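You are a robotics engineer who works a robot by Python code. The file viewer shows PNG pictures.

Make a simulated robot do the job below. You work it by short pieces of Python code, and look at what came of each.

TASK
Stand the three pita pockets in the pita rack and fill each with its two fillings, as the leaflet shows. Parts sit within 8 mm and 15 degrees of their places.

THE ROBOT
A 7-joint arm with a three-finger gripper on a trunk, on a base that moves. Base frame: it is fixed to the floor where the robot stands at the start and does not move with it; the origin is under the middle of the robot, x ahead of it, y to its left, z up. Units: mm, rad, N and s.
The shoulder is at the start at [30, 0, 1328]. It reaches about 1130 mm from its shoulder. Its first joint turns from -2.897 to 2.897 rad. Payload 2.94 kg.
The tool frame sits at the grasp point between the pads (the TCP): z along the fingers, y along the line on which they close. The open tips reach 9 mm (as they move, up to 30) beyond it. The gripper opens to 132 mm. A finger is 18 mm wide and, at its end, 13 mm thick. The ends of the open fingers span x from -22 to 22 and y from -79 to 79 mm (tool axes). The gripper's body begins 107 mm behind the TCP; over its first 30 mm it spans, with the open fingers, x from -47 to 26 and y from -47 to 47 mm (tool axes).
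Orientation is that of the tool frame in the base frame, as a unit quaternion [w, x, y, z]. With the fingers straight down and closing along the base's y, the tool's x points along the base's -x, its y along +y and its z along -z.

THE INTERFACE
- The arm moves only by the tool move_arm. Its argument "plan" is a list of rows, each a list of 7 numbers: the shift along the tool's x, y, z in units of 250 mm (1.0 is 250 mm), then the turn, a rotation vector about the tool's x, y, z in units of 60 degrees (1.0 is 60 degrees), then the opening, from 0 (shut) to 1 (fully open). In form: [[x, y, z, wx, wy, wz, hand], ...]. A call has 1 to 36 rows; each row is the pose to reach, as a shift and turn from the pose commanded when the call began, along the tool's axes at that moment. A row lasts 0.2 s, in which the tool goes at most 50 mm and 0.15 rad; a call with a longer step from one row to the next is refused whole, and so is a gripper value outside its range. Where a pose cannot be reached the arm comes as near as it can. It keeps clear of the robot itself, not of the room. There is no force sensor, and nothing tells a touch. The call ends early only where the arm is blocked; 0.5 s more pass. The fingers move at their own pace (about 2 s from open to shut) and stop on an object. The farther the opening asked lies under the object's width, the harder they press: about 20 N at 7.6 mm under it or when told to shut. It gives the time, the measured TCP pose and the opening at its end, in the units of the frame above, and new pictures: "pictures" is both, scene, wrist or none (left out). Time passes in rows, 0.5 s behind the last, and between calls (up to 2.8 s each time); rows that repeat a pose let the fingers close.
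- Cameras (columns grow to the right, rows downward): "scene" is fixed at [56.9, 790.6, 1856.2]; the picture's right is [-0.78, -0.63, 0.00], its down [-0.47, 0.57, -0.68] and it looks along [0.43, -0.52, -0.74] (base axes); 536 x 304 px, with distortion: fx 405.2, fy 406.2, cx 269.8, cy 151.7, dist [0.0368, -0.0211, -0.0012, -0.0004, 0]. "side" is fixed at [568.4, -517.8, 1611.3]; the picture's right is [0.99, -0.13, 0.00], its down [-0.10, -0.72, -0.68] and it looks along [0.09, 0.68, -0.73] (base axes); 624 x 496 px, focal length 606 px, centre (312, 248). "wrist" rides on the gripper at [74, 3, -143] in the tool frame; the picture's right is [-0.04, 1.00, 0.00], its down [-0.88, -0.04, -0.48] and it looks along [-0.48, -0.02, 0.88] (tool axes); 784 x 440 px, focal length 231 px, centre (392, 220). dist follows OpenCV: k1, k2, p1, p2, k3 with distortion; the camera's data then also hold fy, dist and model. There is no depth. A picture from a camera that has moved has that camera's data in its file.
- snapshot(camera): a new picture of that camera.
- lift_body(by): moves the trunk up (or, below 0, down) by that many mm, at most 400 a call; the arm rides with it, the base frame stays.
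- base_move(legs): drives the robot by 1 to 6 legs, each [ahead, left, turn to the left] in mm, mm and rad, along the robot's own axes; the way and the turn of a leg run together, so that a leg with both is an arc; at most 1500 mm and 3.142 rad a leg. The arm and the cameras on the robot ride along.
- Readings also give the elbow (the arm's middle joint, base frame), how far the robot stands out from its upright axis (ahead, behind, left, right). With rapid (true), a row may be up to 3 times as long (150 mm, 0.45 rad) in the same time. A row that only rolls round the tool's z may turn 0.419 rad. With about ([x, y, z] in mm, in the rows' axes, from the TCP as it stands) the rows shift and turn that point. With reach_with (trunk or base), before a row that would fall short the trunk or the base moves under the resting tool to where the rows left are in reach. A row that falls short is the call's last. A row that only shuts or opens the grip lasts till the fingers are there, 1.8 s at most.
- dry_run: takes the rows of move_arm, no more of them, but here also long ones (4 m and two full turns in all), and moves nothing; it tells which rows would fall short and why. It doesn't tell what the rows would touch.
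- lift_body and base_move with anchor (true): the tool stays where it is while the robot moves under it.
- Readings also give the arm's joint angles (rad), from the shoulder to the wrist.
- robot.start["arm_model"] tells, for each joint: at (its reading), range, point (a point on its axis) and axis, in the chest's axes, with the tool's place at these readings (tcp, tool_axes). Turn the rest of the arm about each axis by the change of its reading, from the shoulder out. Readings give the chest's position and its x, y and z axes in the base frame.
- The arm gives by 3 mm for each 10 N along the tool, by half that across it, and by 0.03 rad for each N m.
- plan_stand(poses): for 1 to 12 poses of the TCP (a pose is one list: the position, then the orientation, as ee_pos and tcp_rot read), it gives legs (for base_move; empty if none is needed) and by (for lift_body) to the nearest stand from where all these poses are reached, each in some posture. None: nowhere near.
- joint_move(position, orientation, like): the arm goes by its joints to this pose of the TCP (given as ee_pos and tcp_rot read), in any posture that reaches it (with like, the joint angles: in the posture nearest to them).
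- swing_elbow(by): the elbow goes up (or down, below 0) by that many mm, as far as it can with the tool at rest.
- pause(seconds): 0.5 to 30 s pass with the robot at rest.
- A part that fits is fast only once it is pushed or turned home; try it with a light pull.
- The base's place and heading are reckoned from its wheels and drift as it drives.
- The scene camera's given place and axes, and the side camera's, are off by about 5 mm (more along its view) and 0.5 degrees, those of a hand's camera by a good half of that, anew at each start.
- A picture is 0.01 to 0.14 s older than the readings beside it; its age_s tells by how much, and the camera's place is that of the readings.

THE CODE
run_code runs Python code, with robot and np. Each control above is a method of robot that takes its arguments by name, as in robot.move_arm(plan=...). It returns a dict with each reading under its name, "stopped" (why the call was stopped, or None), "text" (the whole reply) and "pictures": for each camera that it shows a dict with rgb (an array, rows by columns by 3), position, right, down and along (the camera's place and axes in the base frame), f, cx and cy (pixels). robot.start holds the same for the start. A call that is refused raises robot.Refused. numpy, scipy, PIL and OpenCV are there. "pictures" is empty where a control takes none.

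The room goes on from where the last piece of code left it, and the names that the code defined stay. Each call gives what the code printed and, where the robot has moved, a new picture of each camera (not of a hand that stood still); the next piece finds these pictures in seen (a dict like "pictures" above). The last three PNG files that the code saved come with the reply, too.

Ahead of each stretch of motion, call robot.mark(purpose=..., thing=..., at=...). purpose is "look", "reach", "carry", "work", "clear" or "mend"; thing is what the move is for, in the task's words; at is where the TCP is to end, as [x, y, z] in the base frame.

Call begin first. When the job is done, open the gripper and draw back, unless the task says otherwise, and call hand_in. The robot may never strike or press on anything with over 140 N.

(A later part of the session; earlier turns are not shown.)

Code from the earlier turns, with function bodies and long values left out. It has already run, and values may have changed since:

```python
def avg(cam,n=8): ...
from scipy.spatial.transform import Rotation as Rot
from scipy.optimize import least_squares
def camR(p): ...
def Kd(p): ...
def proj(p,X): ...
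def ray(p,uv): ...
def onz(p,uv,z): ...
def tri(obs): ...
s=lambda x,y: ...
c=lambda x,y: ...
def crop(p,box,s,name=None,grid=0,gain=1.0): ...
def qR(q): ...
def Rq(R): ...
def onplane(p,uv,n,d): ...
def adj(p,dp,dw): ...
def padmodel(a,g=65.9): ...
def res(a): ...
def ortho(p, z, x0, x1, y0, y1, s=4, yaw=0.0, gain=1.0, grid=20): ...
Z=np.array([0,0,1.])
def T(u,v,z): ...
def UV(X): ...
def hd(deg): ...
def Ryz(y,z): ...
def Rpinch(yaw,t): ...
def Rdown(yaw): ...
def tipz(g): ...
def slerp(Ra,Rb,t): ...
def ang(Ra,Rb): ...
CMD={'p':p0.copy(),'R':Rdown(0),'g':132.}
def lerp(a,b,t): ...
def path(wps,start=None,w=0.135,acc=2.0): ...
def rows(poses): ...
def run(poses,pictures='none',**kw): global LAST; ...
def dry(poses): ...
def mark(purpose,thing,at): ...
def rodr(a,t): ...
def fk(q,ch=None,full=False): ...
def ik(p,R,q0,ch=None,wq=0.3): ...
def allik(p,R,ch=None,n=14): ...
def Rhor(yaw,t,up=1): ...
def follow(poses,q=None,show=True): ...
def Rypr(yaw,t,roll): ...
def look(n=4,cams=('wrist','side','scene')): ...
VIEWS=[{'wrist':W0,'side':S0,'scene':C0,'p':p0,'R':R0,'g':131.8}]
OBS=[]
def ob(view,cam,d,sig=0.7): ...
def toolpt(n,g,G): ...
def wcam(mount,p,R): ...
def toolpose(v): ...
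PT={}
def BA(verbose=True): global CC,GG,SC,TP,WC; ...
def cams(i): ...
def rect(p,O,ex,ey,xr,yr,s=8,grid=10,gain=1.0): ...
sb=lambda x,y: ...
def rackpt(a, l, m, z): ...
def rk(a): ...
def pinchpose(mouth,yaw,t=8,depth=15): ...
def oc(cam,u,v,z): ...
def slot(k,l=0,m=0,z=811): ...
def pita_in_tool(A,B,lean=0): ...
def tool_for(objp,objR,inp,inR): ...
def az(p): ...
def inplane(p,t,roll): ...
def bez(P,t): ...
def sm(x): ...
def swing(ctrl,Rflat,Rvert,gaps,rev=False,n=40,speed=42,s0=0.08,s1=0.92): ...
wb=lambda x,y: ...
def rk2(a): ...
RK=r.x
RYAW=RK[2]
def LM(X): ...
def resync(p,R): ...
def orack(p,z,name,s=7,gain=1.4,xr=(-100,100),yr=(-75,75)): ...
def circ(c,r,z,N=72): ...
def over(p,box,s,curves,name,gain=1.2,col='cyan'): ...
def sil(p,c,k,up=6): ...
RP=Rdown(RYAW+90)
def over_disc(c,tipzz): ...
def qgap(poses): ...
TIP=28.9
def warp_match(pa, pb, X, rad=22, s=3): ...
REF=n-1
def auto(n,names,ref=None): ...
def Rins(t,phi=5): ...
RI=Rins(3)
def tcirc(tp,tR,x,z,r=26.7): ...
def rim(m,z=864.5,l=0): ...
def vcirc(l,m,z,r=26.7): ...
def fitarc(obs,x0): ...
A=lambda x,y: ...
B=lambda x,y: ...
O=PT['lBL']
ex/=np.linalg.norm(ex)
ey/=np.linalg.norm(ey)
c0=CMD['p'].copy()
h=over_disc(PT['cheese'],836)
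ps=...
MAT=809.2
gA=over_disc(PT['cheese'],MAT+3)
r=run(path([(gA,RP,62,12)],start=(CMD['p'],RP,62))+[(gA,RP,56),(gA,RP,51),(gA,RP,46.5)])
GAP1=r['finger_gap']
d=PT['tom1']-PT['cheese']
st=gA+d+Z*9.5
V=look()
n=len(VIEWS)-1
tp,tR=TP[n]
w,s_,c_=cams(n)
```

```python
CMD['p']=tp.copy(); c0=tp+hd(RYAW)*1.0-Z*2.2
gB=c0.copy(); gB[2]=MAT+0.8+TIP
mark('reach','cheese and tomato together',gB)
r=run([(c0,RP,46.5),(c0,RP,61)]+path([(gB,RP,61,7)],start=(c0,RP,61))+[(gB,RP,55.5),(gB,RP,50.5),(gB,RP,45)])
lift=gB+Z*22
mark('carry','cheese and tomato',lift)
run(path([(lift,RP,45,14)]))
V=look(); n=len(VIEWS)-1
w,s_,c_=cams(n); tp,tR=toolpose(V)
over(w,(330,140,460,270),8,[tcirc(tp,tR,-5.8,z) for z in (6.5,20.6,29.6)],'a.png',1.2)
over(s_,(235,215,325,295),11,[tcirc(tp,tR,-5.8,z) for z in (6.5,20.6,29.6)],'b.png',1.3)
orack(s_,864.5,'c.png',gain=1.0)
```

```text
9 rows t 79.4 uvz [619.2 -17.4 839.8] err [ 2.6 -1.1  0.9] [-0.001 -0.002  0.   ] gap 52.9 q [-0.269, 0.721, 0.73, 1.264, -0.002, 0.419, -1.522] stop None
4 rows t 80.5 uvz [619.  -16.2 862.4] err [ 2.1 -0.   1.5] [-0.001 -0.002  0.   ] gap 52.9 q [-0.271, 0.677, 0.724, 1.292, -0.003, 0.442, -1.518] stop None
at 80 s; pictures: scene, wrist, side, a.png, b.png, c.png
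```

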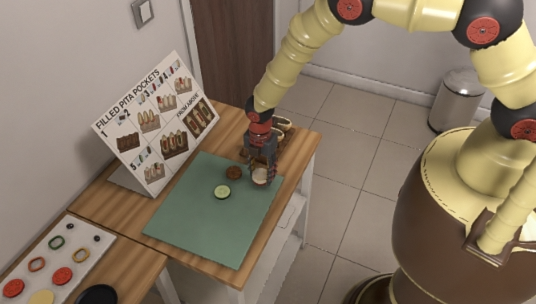

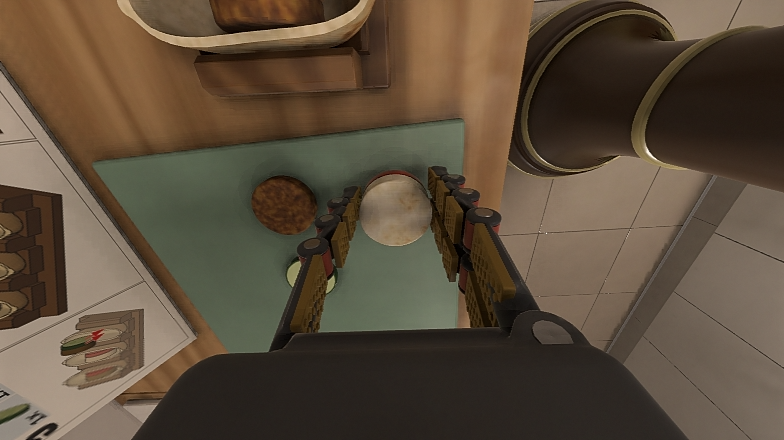

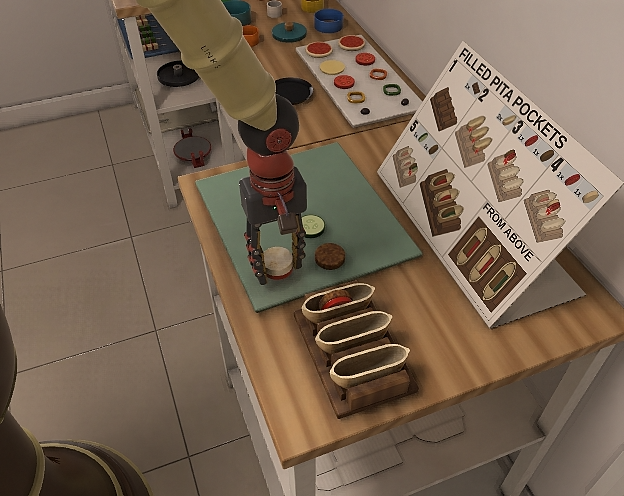

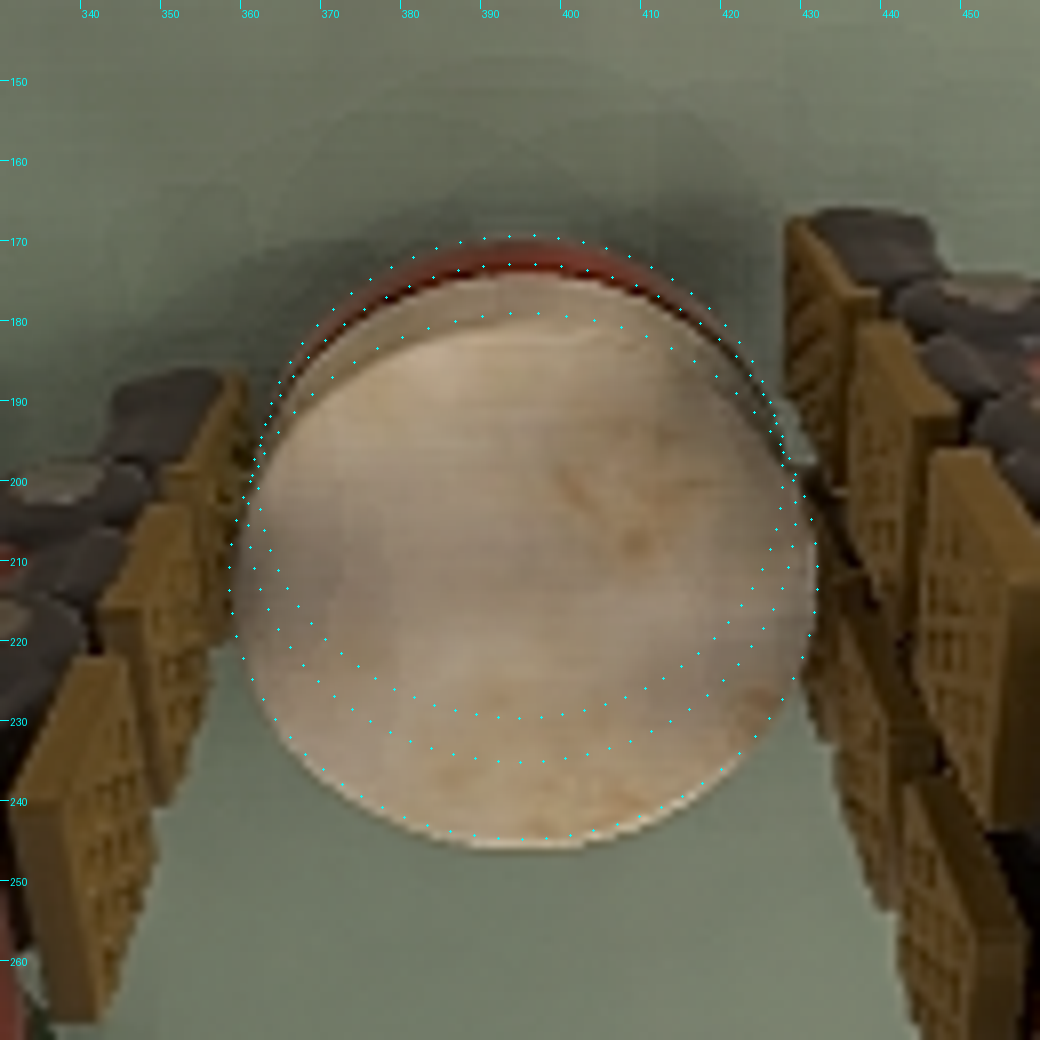

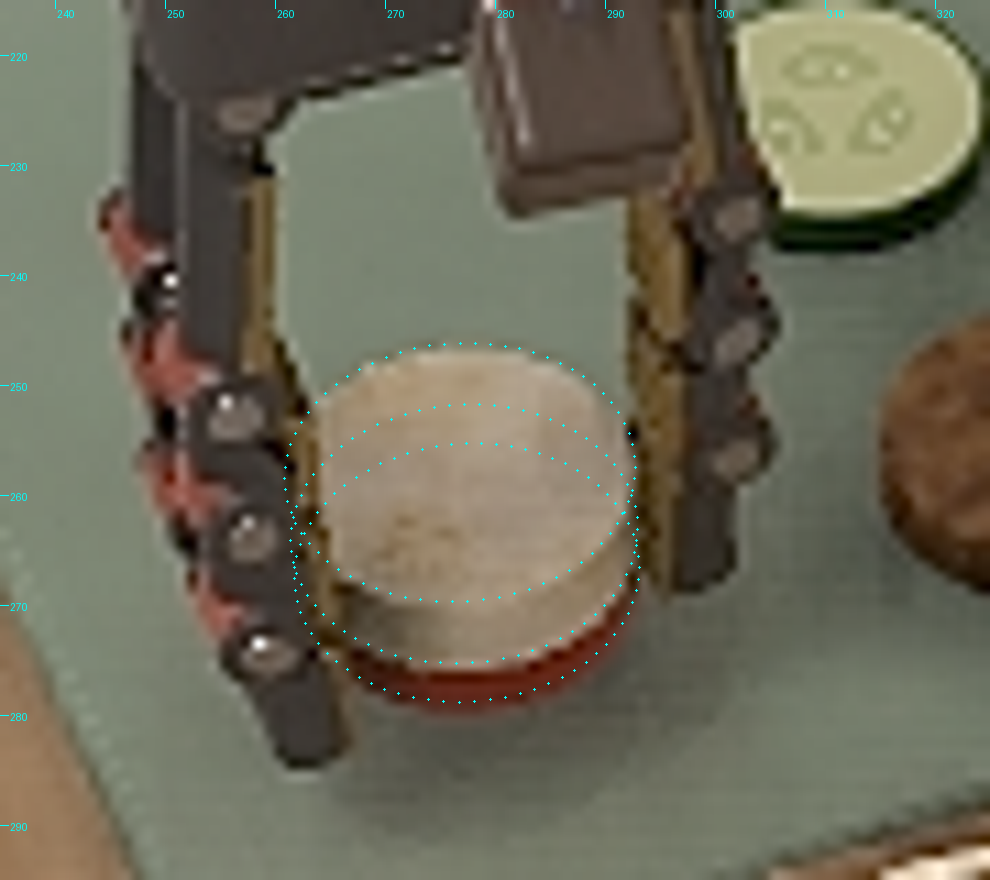

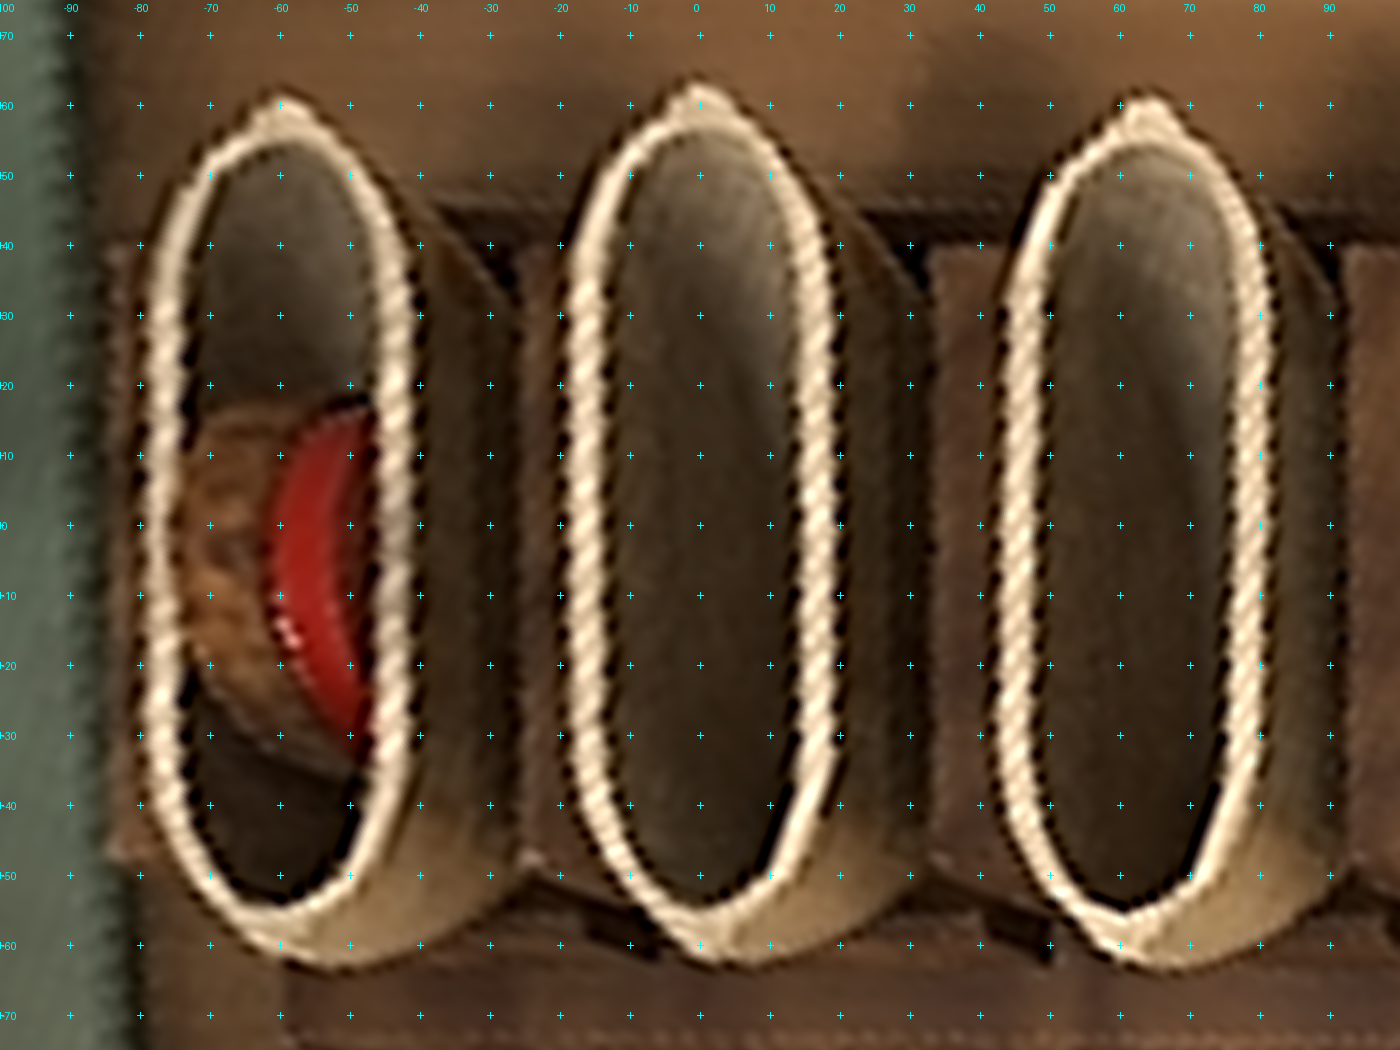

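```python
CMD['p']=CMD['p']+np.array([1.8,0,1.0]); c0=CMD['p'].copy()
SP=np.array([-6.8,0,18.1]); RI=Rins(3.5); hv=slot(1,l=1,m=-0.5,z=865+26.7+13)-RI@SP
mid=T(660,-85,928)
ps=path([(c0+Z*24+(mid-c0)*0.1,slerp(RP,RI,0.12),45,25,25),(mid,slerp(RP,RI,0.88),45,35,50),(hv+Z*8,RI,45,30,10),(hv,RI,45,12)],w=0.135)
follow(ps); d=dry(ps)
if 'every row' in d['text']:
    mark('carry','cheese and tomato into the middle pita',hv)
    run(ps); V=look(); n=len(VIEWS)-1
    w,s_,c_=cams(n); tp,tR=toolpose(V); print(LM(tp))
    cv=[tcirc(tp,tR,-6.8,z) for z in (6.5,20.7,29.7)]
    over(w,(320,150,470,320),8,cv+[rim(-0.3,864.5),rim(59.6,865)],'a.png',1.3)
    over(s_,(300,250,400,350),12,cv+[rim(-0.3)],'b.png',1.3)
```

```text
tip [619. -18. 838.] wrist [ 598.  166. 1135.] [-0.28  0.68  0.72  1.28 -0.08  0.46 -1.45] 0.0
tip [622. -25. 854.] wrist [ 596.  189. 1149.] [-0.32  0.65  0.73  1.27 -0.27  0.52 -1.24] 0.0
tip [625. -36. 866.] wrist [ 595.  219. 1153.] [-0.36  0.65  0.75  1.23 -0.47  0.62 -1.04] 0.0
tip [629. -47. 872.] wrist [ 595.  247. 1146.] [-0.41  0.68  0.75  1.18 -0.62  0.72 -0.9 ] 0.0
tip [633. -58. 878.] wrist [ 595.  272. 1134.] [-0.44  0.72  0.75  1.13 -0.73  0.84 -0.79] 0.0
tip [637. -68. 884.] wrist [ 595.  296. 1117.] [-0.48  0.77  0.74  1.08 -0.82  0.96 -0.72] 0.0
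tip [641. -78. 891.] wrist [ 595.  316. 1097.] [-0.5   0.84  0.72  1.03 -0.9   1.08 -0.67] 0.0
tip [645. -88. 898.] wrist [ 596.  332. 1074.] [-0.53  0.91  0.7   0.97 -0.96  1.2  -0.63] 0.0
tip [650. -98. 906.] wrist [ 598.  345. 1048.] [-0.54  0.99  0.68  0.92 -1.03  1.32 -0.61] 0.0
tip [ 655. -112.  913.] wrist [ 602.  349. 1018.] [-0.54  1.08  0.65  0.86 -1.1   1.43 -0.6 ] 0.0
tip [ 660. -135.  918.] wrist [610. 339. 986.] [-0.52  1.17  0.62  0.81 -1.19  1.53 -0.6 ] 0.0
tip [ 666. -166.  920.] wrist [622. 316. 962.] [-0.49  1.23  0.6   0.77 -1.27  1.59 -0.61] 0.0
tip [ 670. -196.  919.] wrist [633. 290. 944.] [-0.44  1.28  0.58  0.74 -1.33  1.61 -0.61] 0.0
tip [ 672. -208.  914.] wrist [638. 279. 932.] [-0.43  1.32  0.57  0.72 -1.36  1.62 -0.62] 0.0
tip [ 672. -208.  911.] wrist [638. 279. 929.] [-0.43  1.32  0.57  0.71 -1.36  1.62 -0.62] 0.0
every row is in reach
15 rows t 83.9 uvz [ 674.1 -178.7  909.6] err [ 0.4 -0.3 -3. ] [-0.     0.004  0.   ] gap 52.9 q [-0.429, 1.318, 0.546, 0.75, -1.361, 1.618, -0.599] stop None
[  1.14558655  17.42188064 909.61104231]
at 84 s; pictures: scene, wrist, side, a.png, b.png
```

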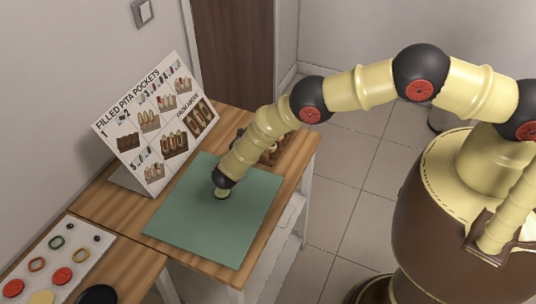

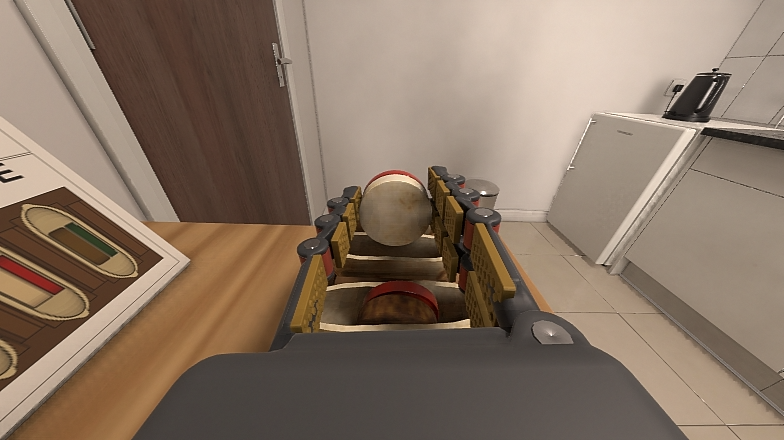

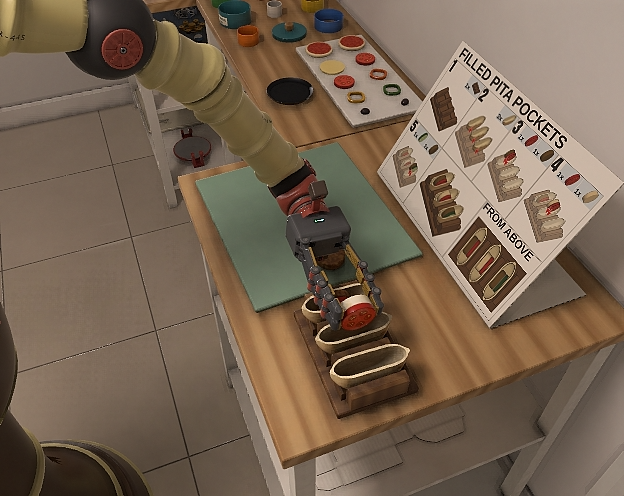

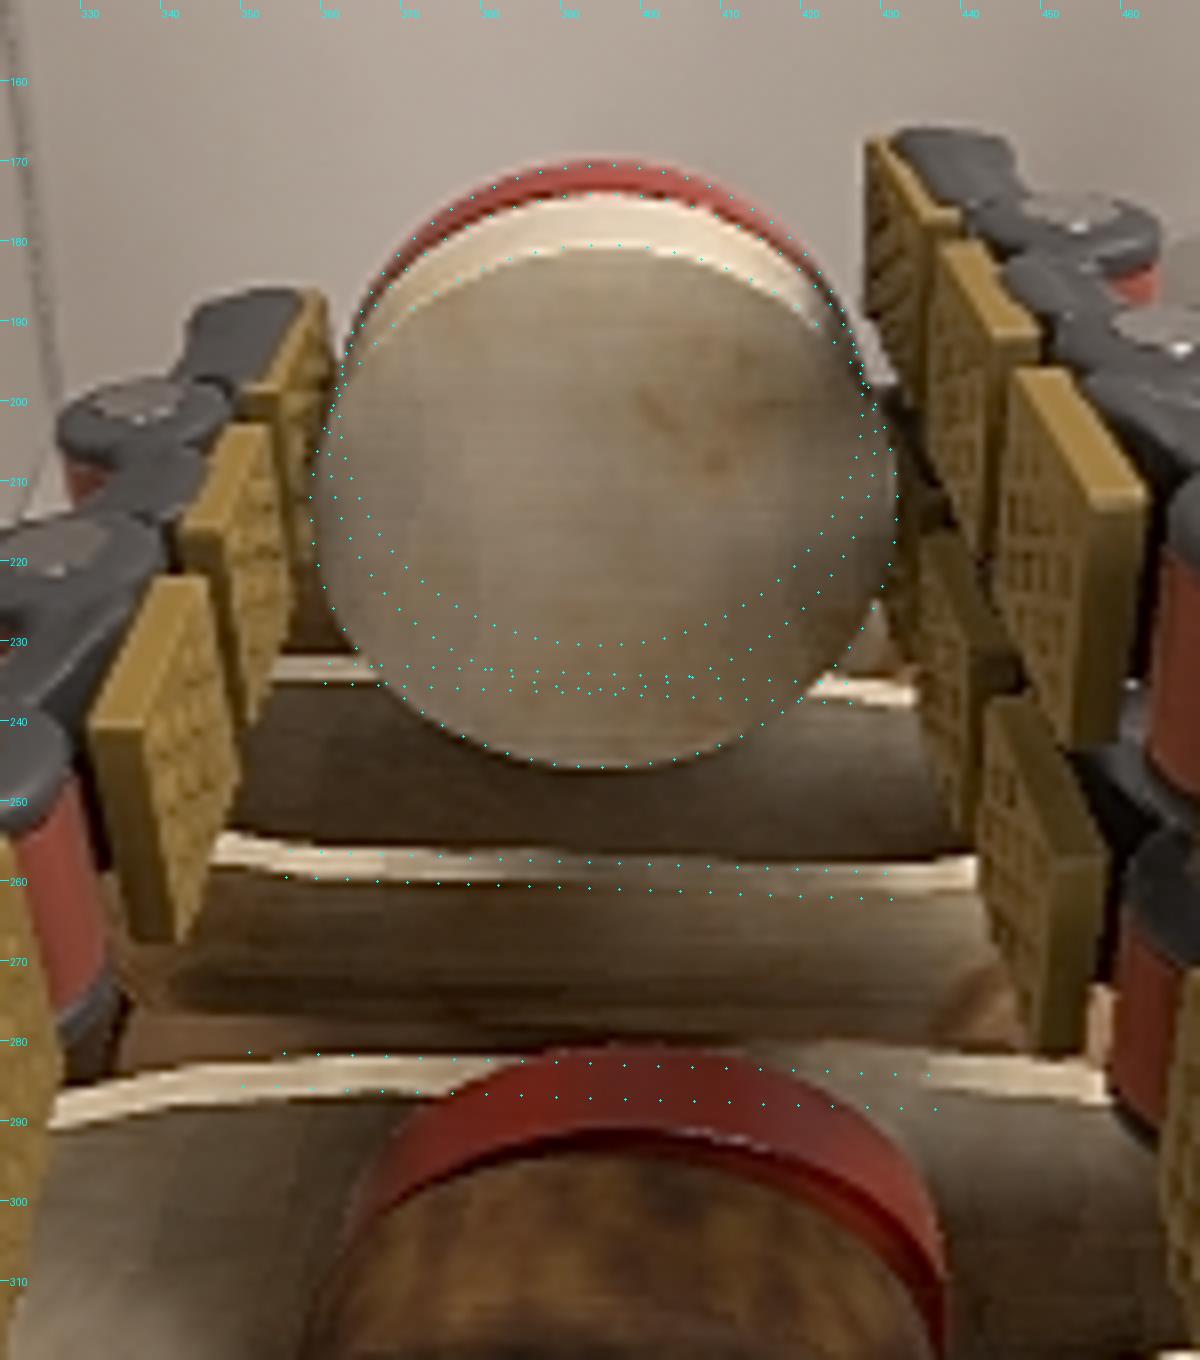

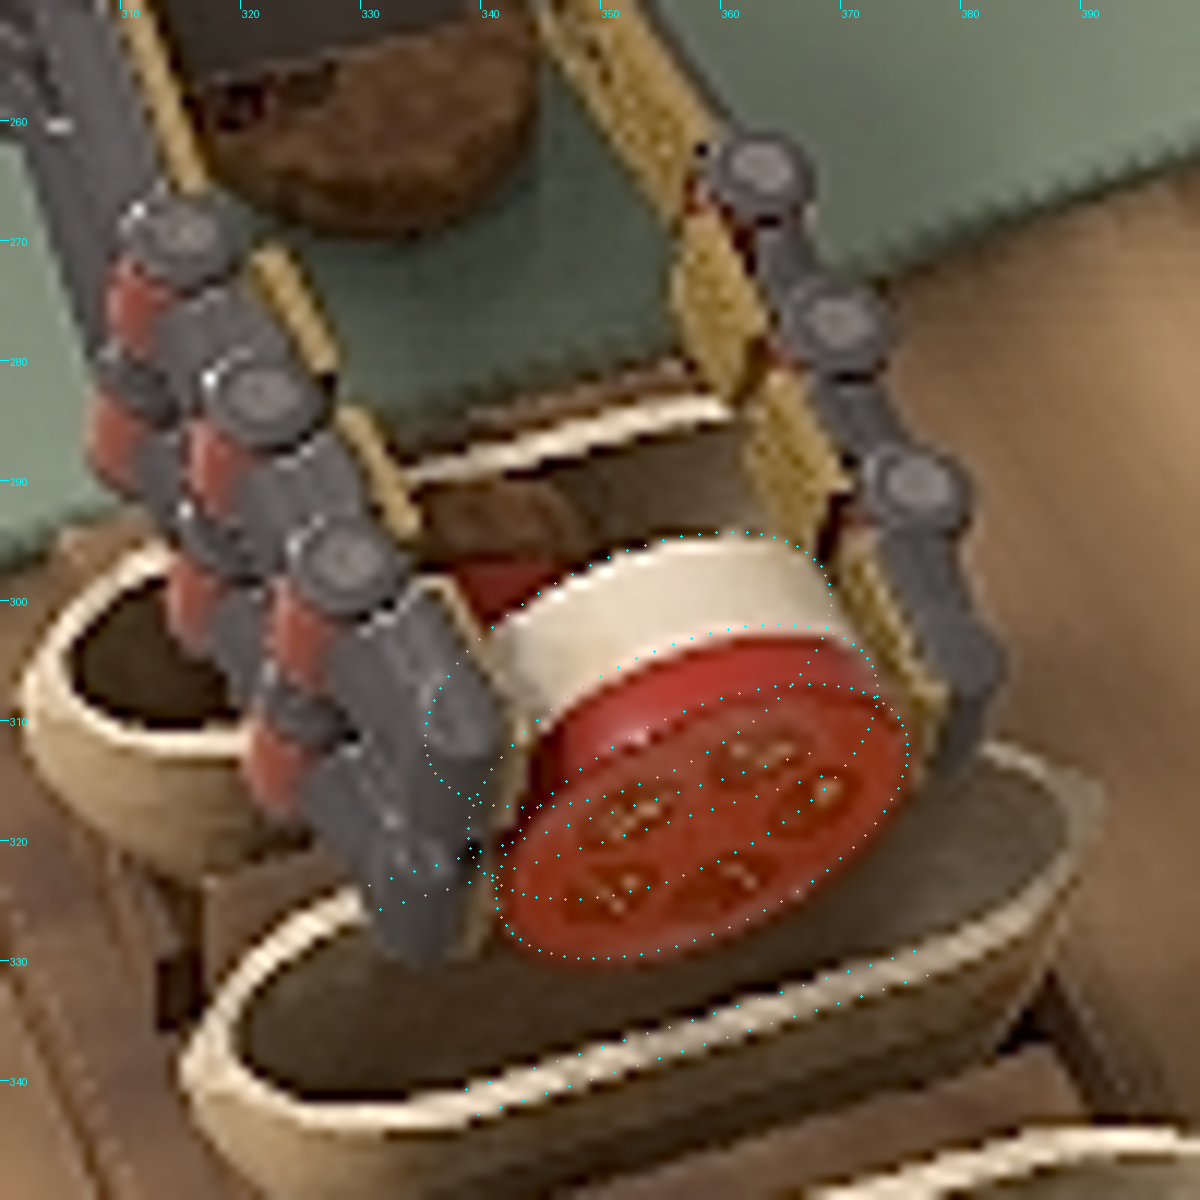

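```python
CMD['p']=tp.copy(); c0=tp.copy()
ins=c0+hd(RYAW)*0.8; ins[2]=888.6
mark('carry','cheese and tomato into the middle pita',ins)
run(path([(ins,RI,45,8)]))
V=look(); n=len(VIEWS)-1
w,s_,c_=cams(n); tp,tR=toolpose(V); print(LM(tp))
over(w,(320,150,470,320),8,[],'a.png',1.3)
over(s_,(300,270,400,355),12,[],'b.png',1.3);
```

```text
5 rows t 85.1 uvz [ 675.1 -179.3  891.4] err [ 1.3 -0.9  2.8] [-0.     0.004  0.   ] gap 52.9 q [-0.428, 1.384, 0.518, 0.703, -1.361, 1.62, -0.609] stop None
[  3.09284679  16.81631266 890.37873851]
at 85 s; pictures: scene, wrist, side, a.png, b.png
```

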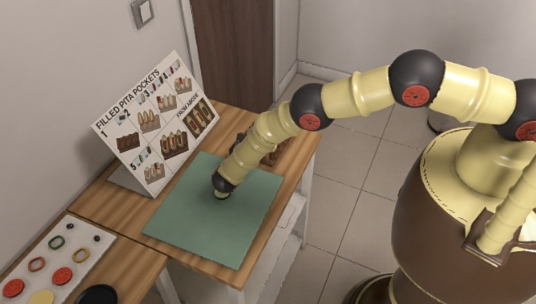

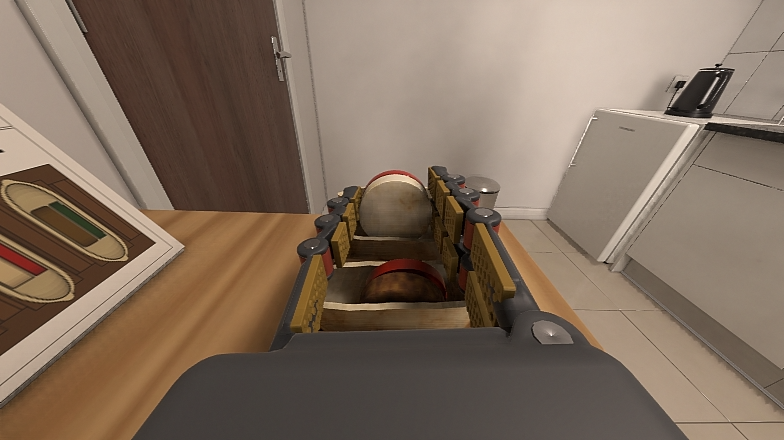

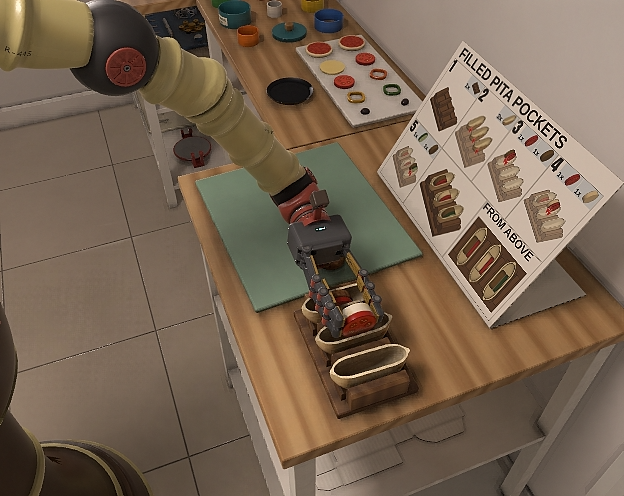

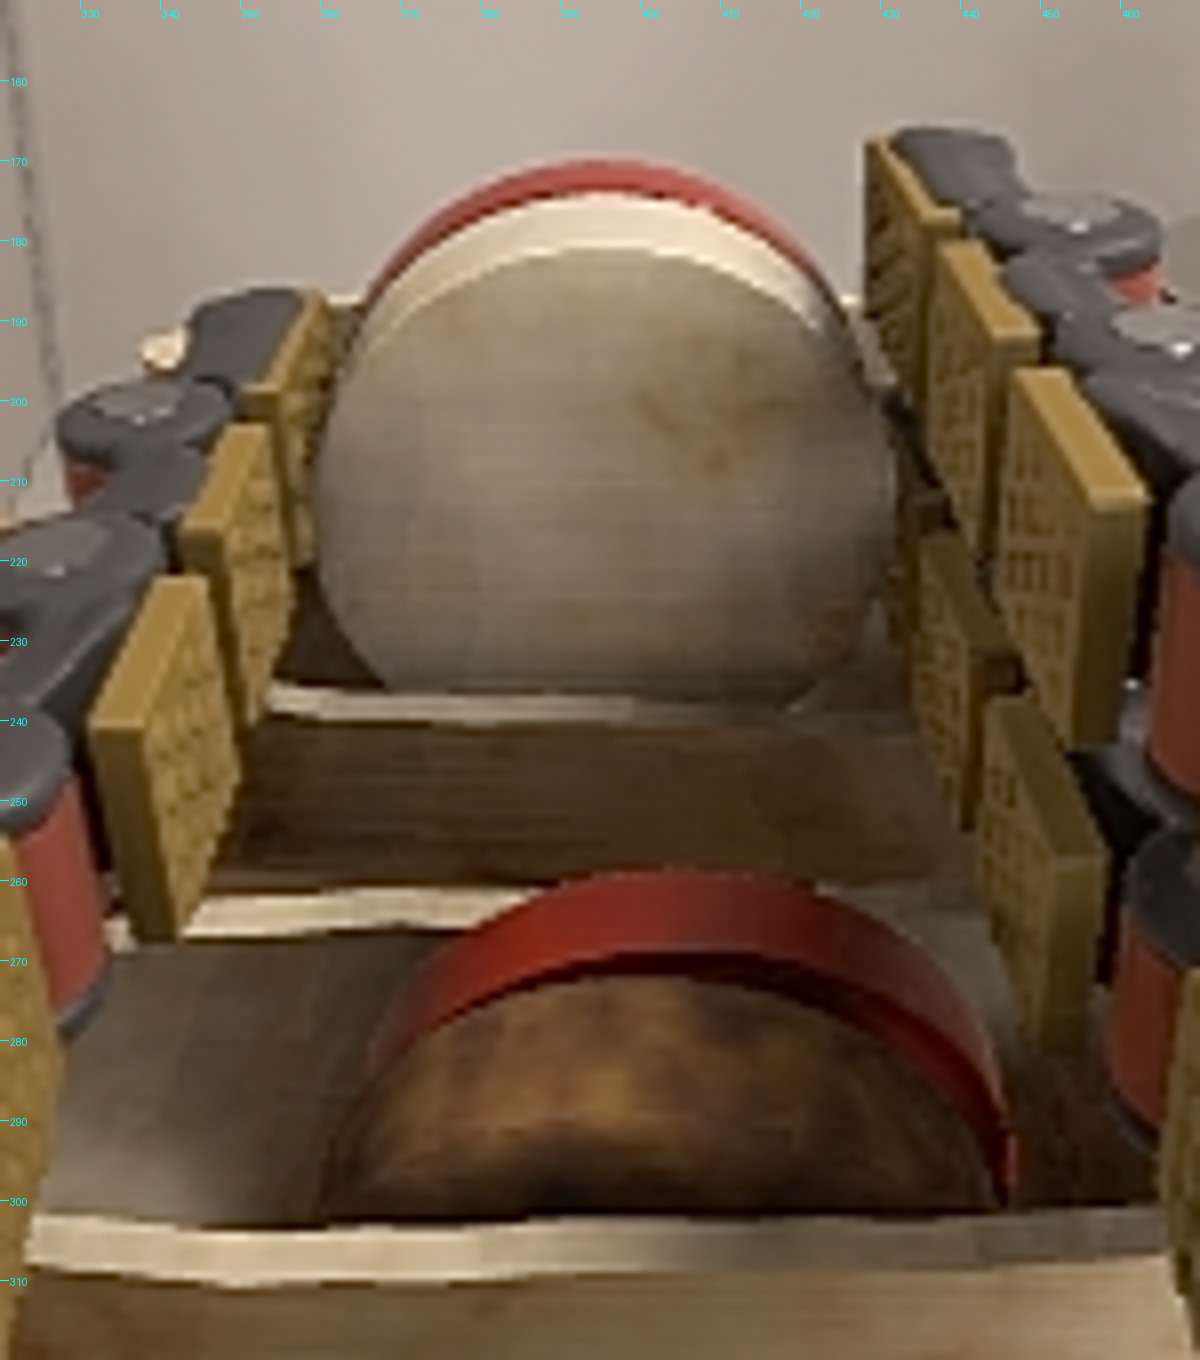

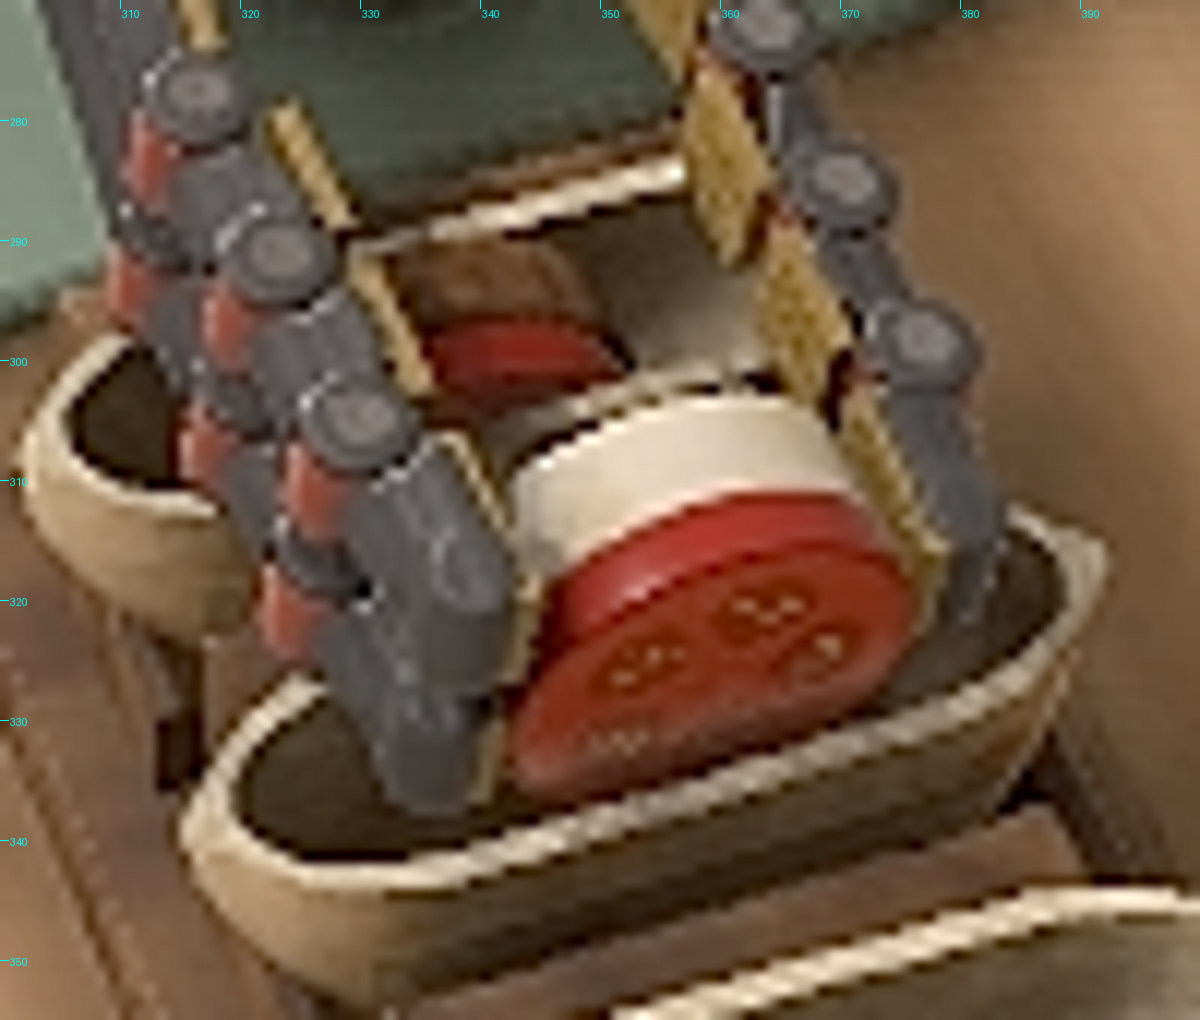

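```python
mark('clear','cheese and tomato',ins)
run([(ins,RI,62)])
V=look(); n=len(VIEWS)-1
crop(V['wrist'],(320,170,470,320),8,'a.png',10,1.3)
crop(V['side'],(300,270,400,355),12,'b.png',10,1.3);
```

```text
1 rows t 86.1 uvz [ 674.5 -179.6  891.4] err [ 0.8 -1.4  2.8] [-0.    -0.006  0.001] gap 62.0 q [-0.428, 1.384, 0.52, 0.703, -1.361, 1.621, -0.599] stop None
at 86 s; pictures: scene, wrist, side, a.png, b.png
```

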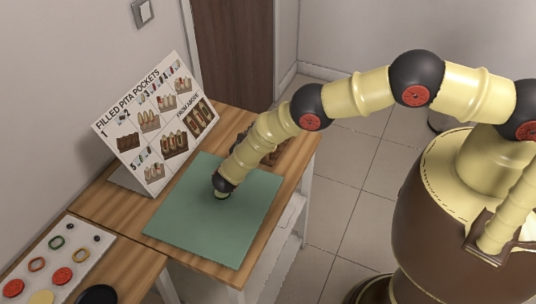

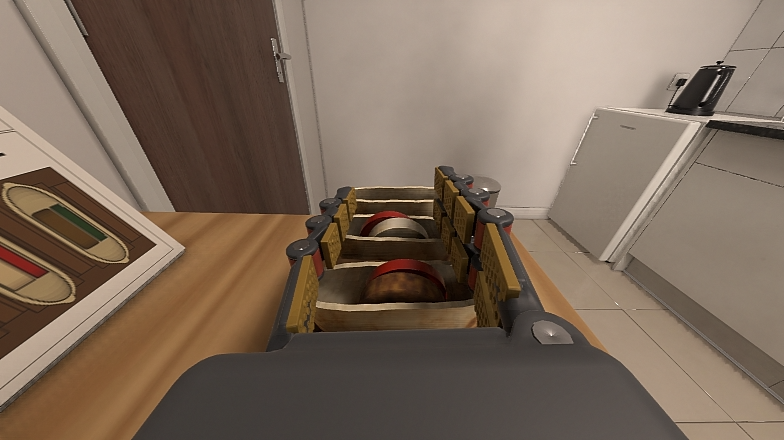

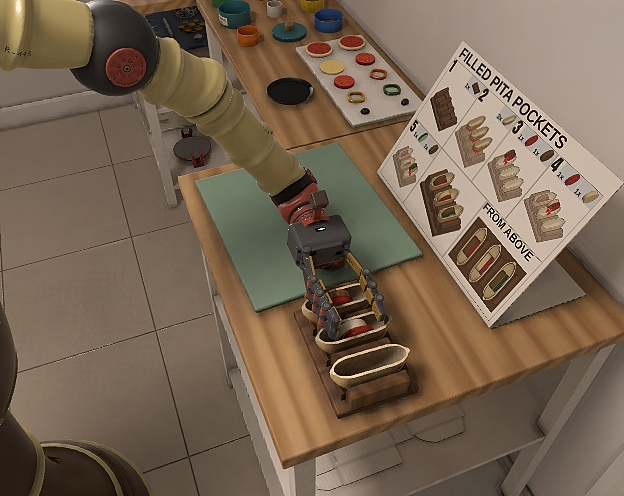

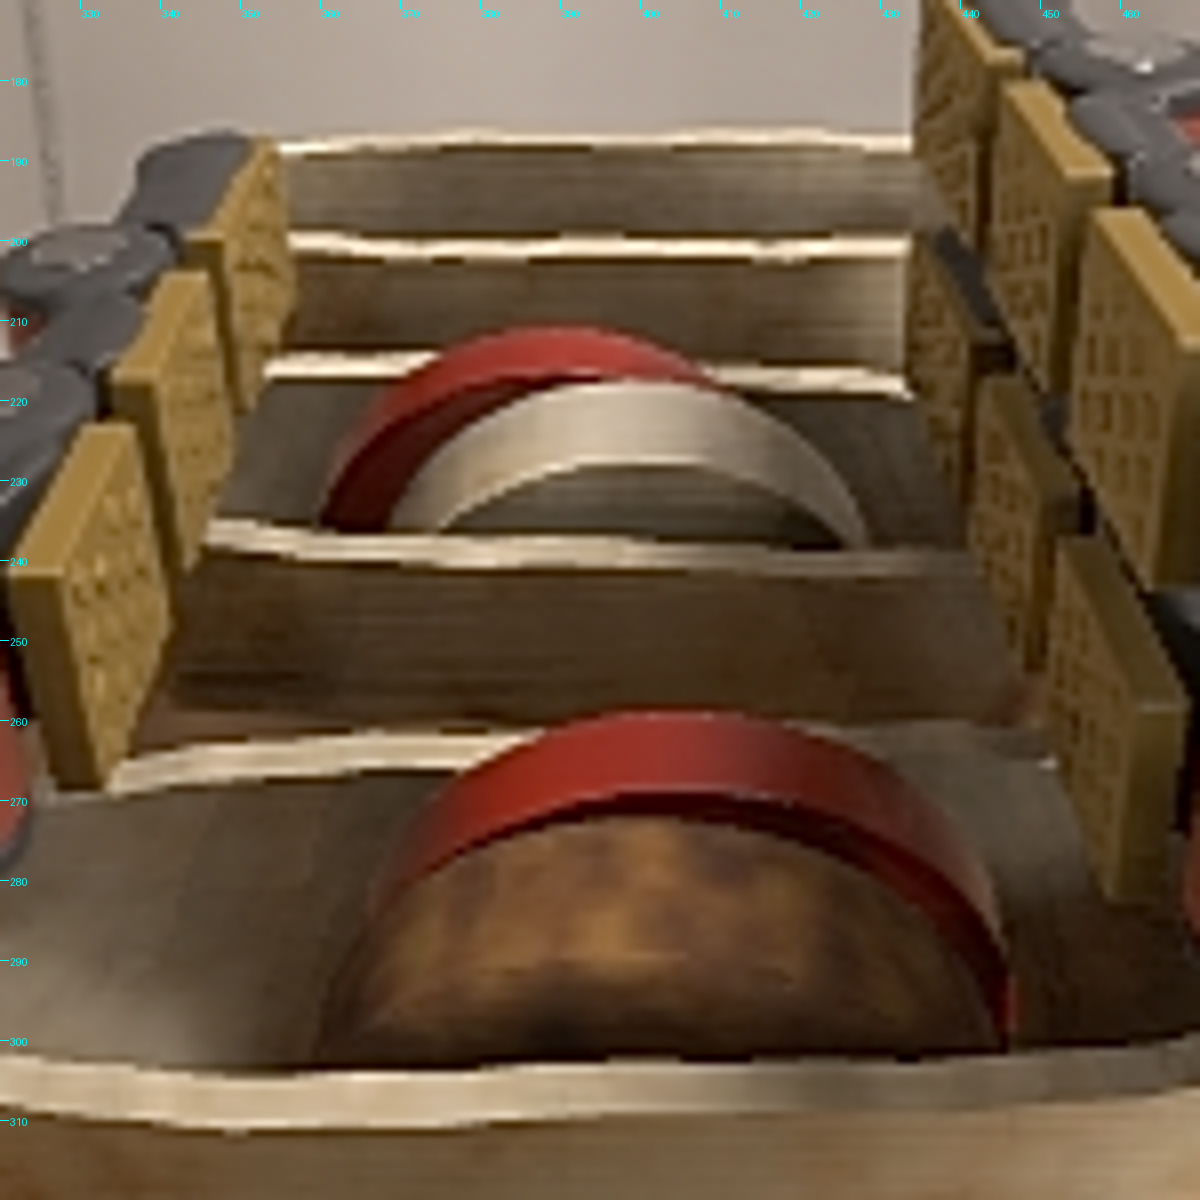

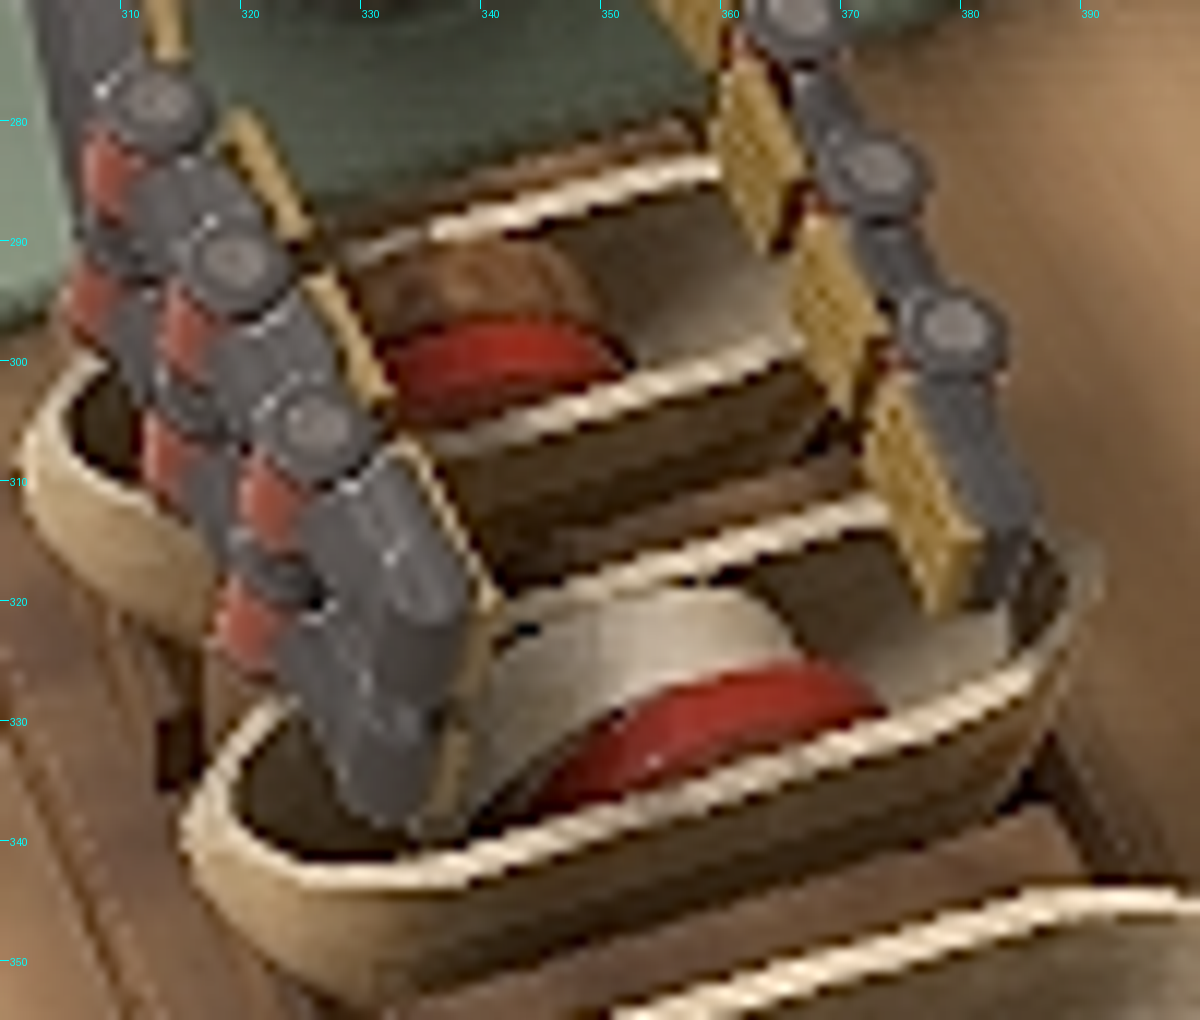

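```python
ob(n,'side',{'@A1+':(313,278.5),'@A2+':(319.3,291.8),'@A3+':(326.3,305.3),'@T2+':(373.2,284),'@T3+':(379.7,297.2)},0.4)
ob(n,'wrist',{'lBR':(186,248.5)},1.2)
BA(False); w,s_,c_=cams(n); tp,tR=TP[n]; print(LM(tp),tp-toolpose(V)[0])
A=lambda x,y:np.array([320+x/8,170+y/8]); B=lambda x,y:np.array([300+x/12,270+y/12])
def fitarc(obs,x0):
    def f(x):
        out=[]
        for p,P_,dm in obs:
            a=np.linspace(-0.3,np.pi+0.3,3000); C=rackpt(RK,x[0],x[1]+dm,x[2])+26.7*(np.cos(a)[:,None]*hd(RYAW)+np.sin(a)[:,None]*Z)
            uv=proj(p,C); out+=[np.linalg.norm(uv-q,axis=1).min() for q in P_]
        return np.array(out)
    r=least_squares(lambda d:f(np.array(x0)+d-100),[100.]*3,diff_step=2e-3); return (np.array(x0)+r.x-100).round(1),np.round(np.sqrt(np.mean(r.fun**2)),2)
print('tom mid (-m face)',fitarc([(w,[A(385,400),A(450,350),A(555,324),A(640,340),A(715,378)],0),(w,[A(325,520),A(400,435),A(480,388),A(560,372)],9),(s_,[B(555,785),B(640,705),B(720,672),B(800,661)],9),(s_,[B(630,795),B(700,740),B(790,712),B(870,712)],0)],[5,-12,845]))
print('cheese (-m face)',fitarc([(w,[A(390,525),A(450,440),A(540,392),A(640,380),A(740,400),A(820,460),A(866,540)],0),(w,[A(440,530),A(530,477),A(640,462),A(750,485),A(835,540)],14),(s_,[B(500,655),B(570,612),B(650,590),B(730,588),B(775,615)],14),(s_,[B(480,805),B(560,735),B(640,690)],0)],[-2,-2,845]))
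print('tom left (-m face)',fitarc([(w,[A(370,905),A(440,800),A(550,730),A(680,710),A(810,735),A(930,815),A(995,915)],0),(w,[A(400,890),A(520,815),A(680,792),A(830,825),A(950,905),A(1005,1000)],9),(s_,[B(400,350),B(470,322),B(545,316),B(600,332)],9),(s_,[B(450,395),B(520,373),B(610,367)],0)],[-4,47,845]))
print('fal left (-m face)',fitarc([(w,[A(325,1040),A(370,940),A(480,845),A(650,812),A(820,850),A(940,940),A(995,1040)],1.5),(s_,[B(380,280),B(450,245),B(530,238),B(580,262)],12.5)],[-2,57,845]))
```

```text
[  2.41980858  16.56534691 889.86999256] [-0.07673491  0.02809906 -0.29636723]
tom mid (-m face) (array([  4.8, -14.7, 845.3]), np.float64(0.7))
cheese (-m face) (array([ -2. ,  -4.8, 845. ]), np.float64(0.37))
tom left (-m face) (array([ -5. ,  46.5, 846.2]), np.float64(0.76))
fal left (-m face) (array([ -3.4,  55.9, 845.8]), np.float64(0.82))
at 86 s; pictures: none, as the robot has not moved
```

```python
CMD['p']=(tp+CMD['p'])/2; c0=CMD['p'].copy()
h=over_disc(PT['fal1'],836)
ps=qgap(path([(c0+Z*28+hd(RYAW+90)*8,RI,62,20,15),(T(697,-75,928),slerp(RI,RP,0.5),67,40,50),(h+Z*20,slerp(RI,RP,0.96),67,35,15),(h,RP,67,15)],w=0.14))
follow(ps,show=True); d=dry(ps)
if 'every row' in d['text']:
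    mark('reach','falafel for the right pita',h)
    run(ps); V=look(); n=len(VIEWS)-1
    auto(n,['cuc','fal1'],ref=8)
    w,s_,c_=cams(n)
    over(w,(320,130,470,300),7,[circ(PT[k],26.7,z) for k in ('fal1','cuc') for z in (PT[k][2],MAT)],'a.png',1.4)
    orack(s_,864.5,'c.png',gain=1.0)
```

```text
tip [ 673. -206.  892.] wrist [638. 280. 910.] [-0.43  1.39  0.51  0.7  -1.36  1.62 -0.61] 0.0
tip [ 673. -202.  906.] wrist [638. 285. 925.] [-0.43  1.35  0.53  0.73 -1.36  1.62 -0.61] 0.0
tip [ 676. -184.  914.] wrist [638. 299. 967.] [-0.45  1.24  0.55  0.79 -1.28  1.54 -0.62] 0.0
tip [ 680. -166.  912.] wrist [ 640.  308. 1004.] [-0.46  1.16  0.57  0.84 -1.19  1.44 -0.64] 0.0
tip [ 684. -148.  910.] wrist [ 643.  312. 1039.] [-0.47  1.09  0.58  0.88 -1.11  1.34 -0.66] 0.0
tip [ 688. -129.  908.] wrist [ 647.  312. 1072.] [-0.46  1.02  0.58  0.92 -1.02  1.24 -0.7 ] 0.0
tip [ 692. -111.  904.] wrist [ 652.  307. 1100.] [-0.45  0.97  0.59  0.95 -0.93  1.14 -0.75] 0.0
tip [697. -94. 899.] wrist [ 657.  297. 1122.] [-0.44  0.92  0.59  0.98 -0.83  1.05 -0.81] 0.0
tip [701. -78. 892.] wrist [ 663.  283. 1139.] [-0.41  0.89  0.58  1.   -0.72  0.95 -0.89] 0.0
tip [705. -63. 883.] wrist [ 670.  265. 1150.] [-0.39  0.87  0.58  1.02 -0.6   0.86 -0.99] 0.0
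tip [710. -48. 873.] wrist [ 678.  244. 1155.] [-0.35  0.86  0.57  1.04 -0.45  0.78 -1.11] 0.0
tip [714. -33. 864.] wrist [ 685.  222. 1156.] [-0.32  0.86  0.56  1.04 -0.28  0.72 -1.27] 0.0
tip [718. -20. 851.] wrist [ 692.  197. 1147.] [-0.28  0.88  0.56  1.04 -0.08  0.67 -1.45] 0.0
tip [719. -18. 840.] wrist [ 694.  187. 1136.] [-0.27  0.9   0.57  1.02 -0.02  0.66 -1.51] 0.0
tip [719. -18. 836.] wrist [ 695.  185. 1133.] [-0.26  0.9   0.57  1.02 -0.    0.65 -1.53] 0.0
every row is in reach
15 rows t 89.6 uvz [719.4 -16.9 865.5] err [0.3 1.1 0.6] [-0.001 -0.004  0.003] gap 66.9 q [-0.271, 0.894, 0.548, 1.056, -0.005, 0.635, -1.52] stop None
cuc [-2.   1.6  0. ] 0.96
fal1 [-1.8  1.3  0. ] 0.87
at 90 s; pictures: scene, wrist, side, a.png, c.png
```

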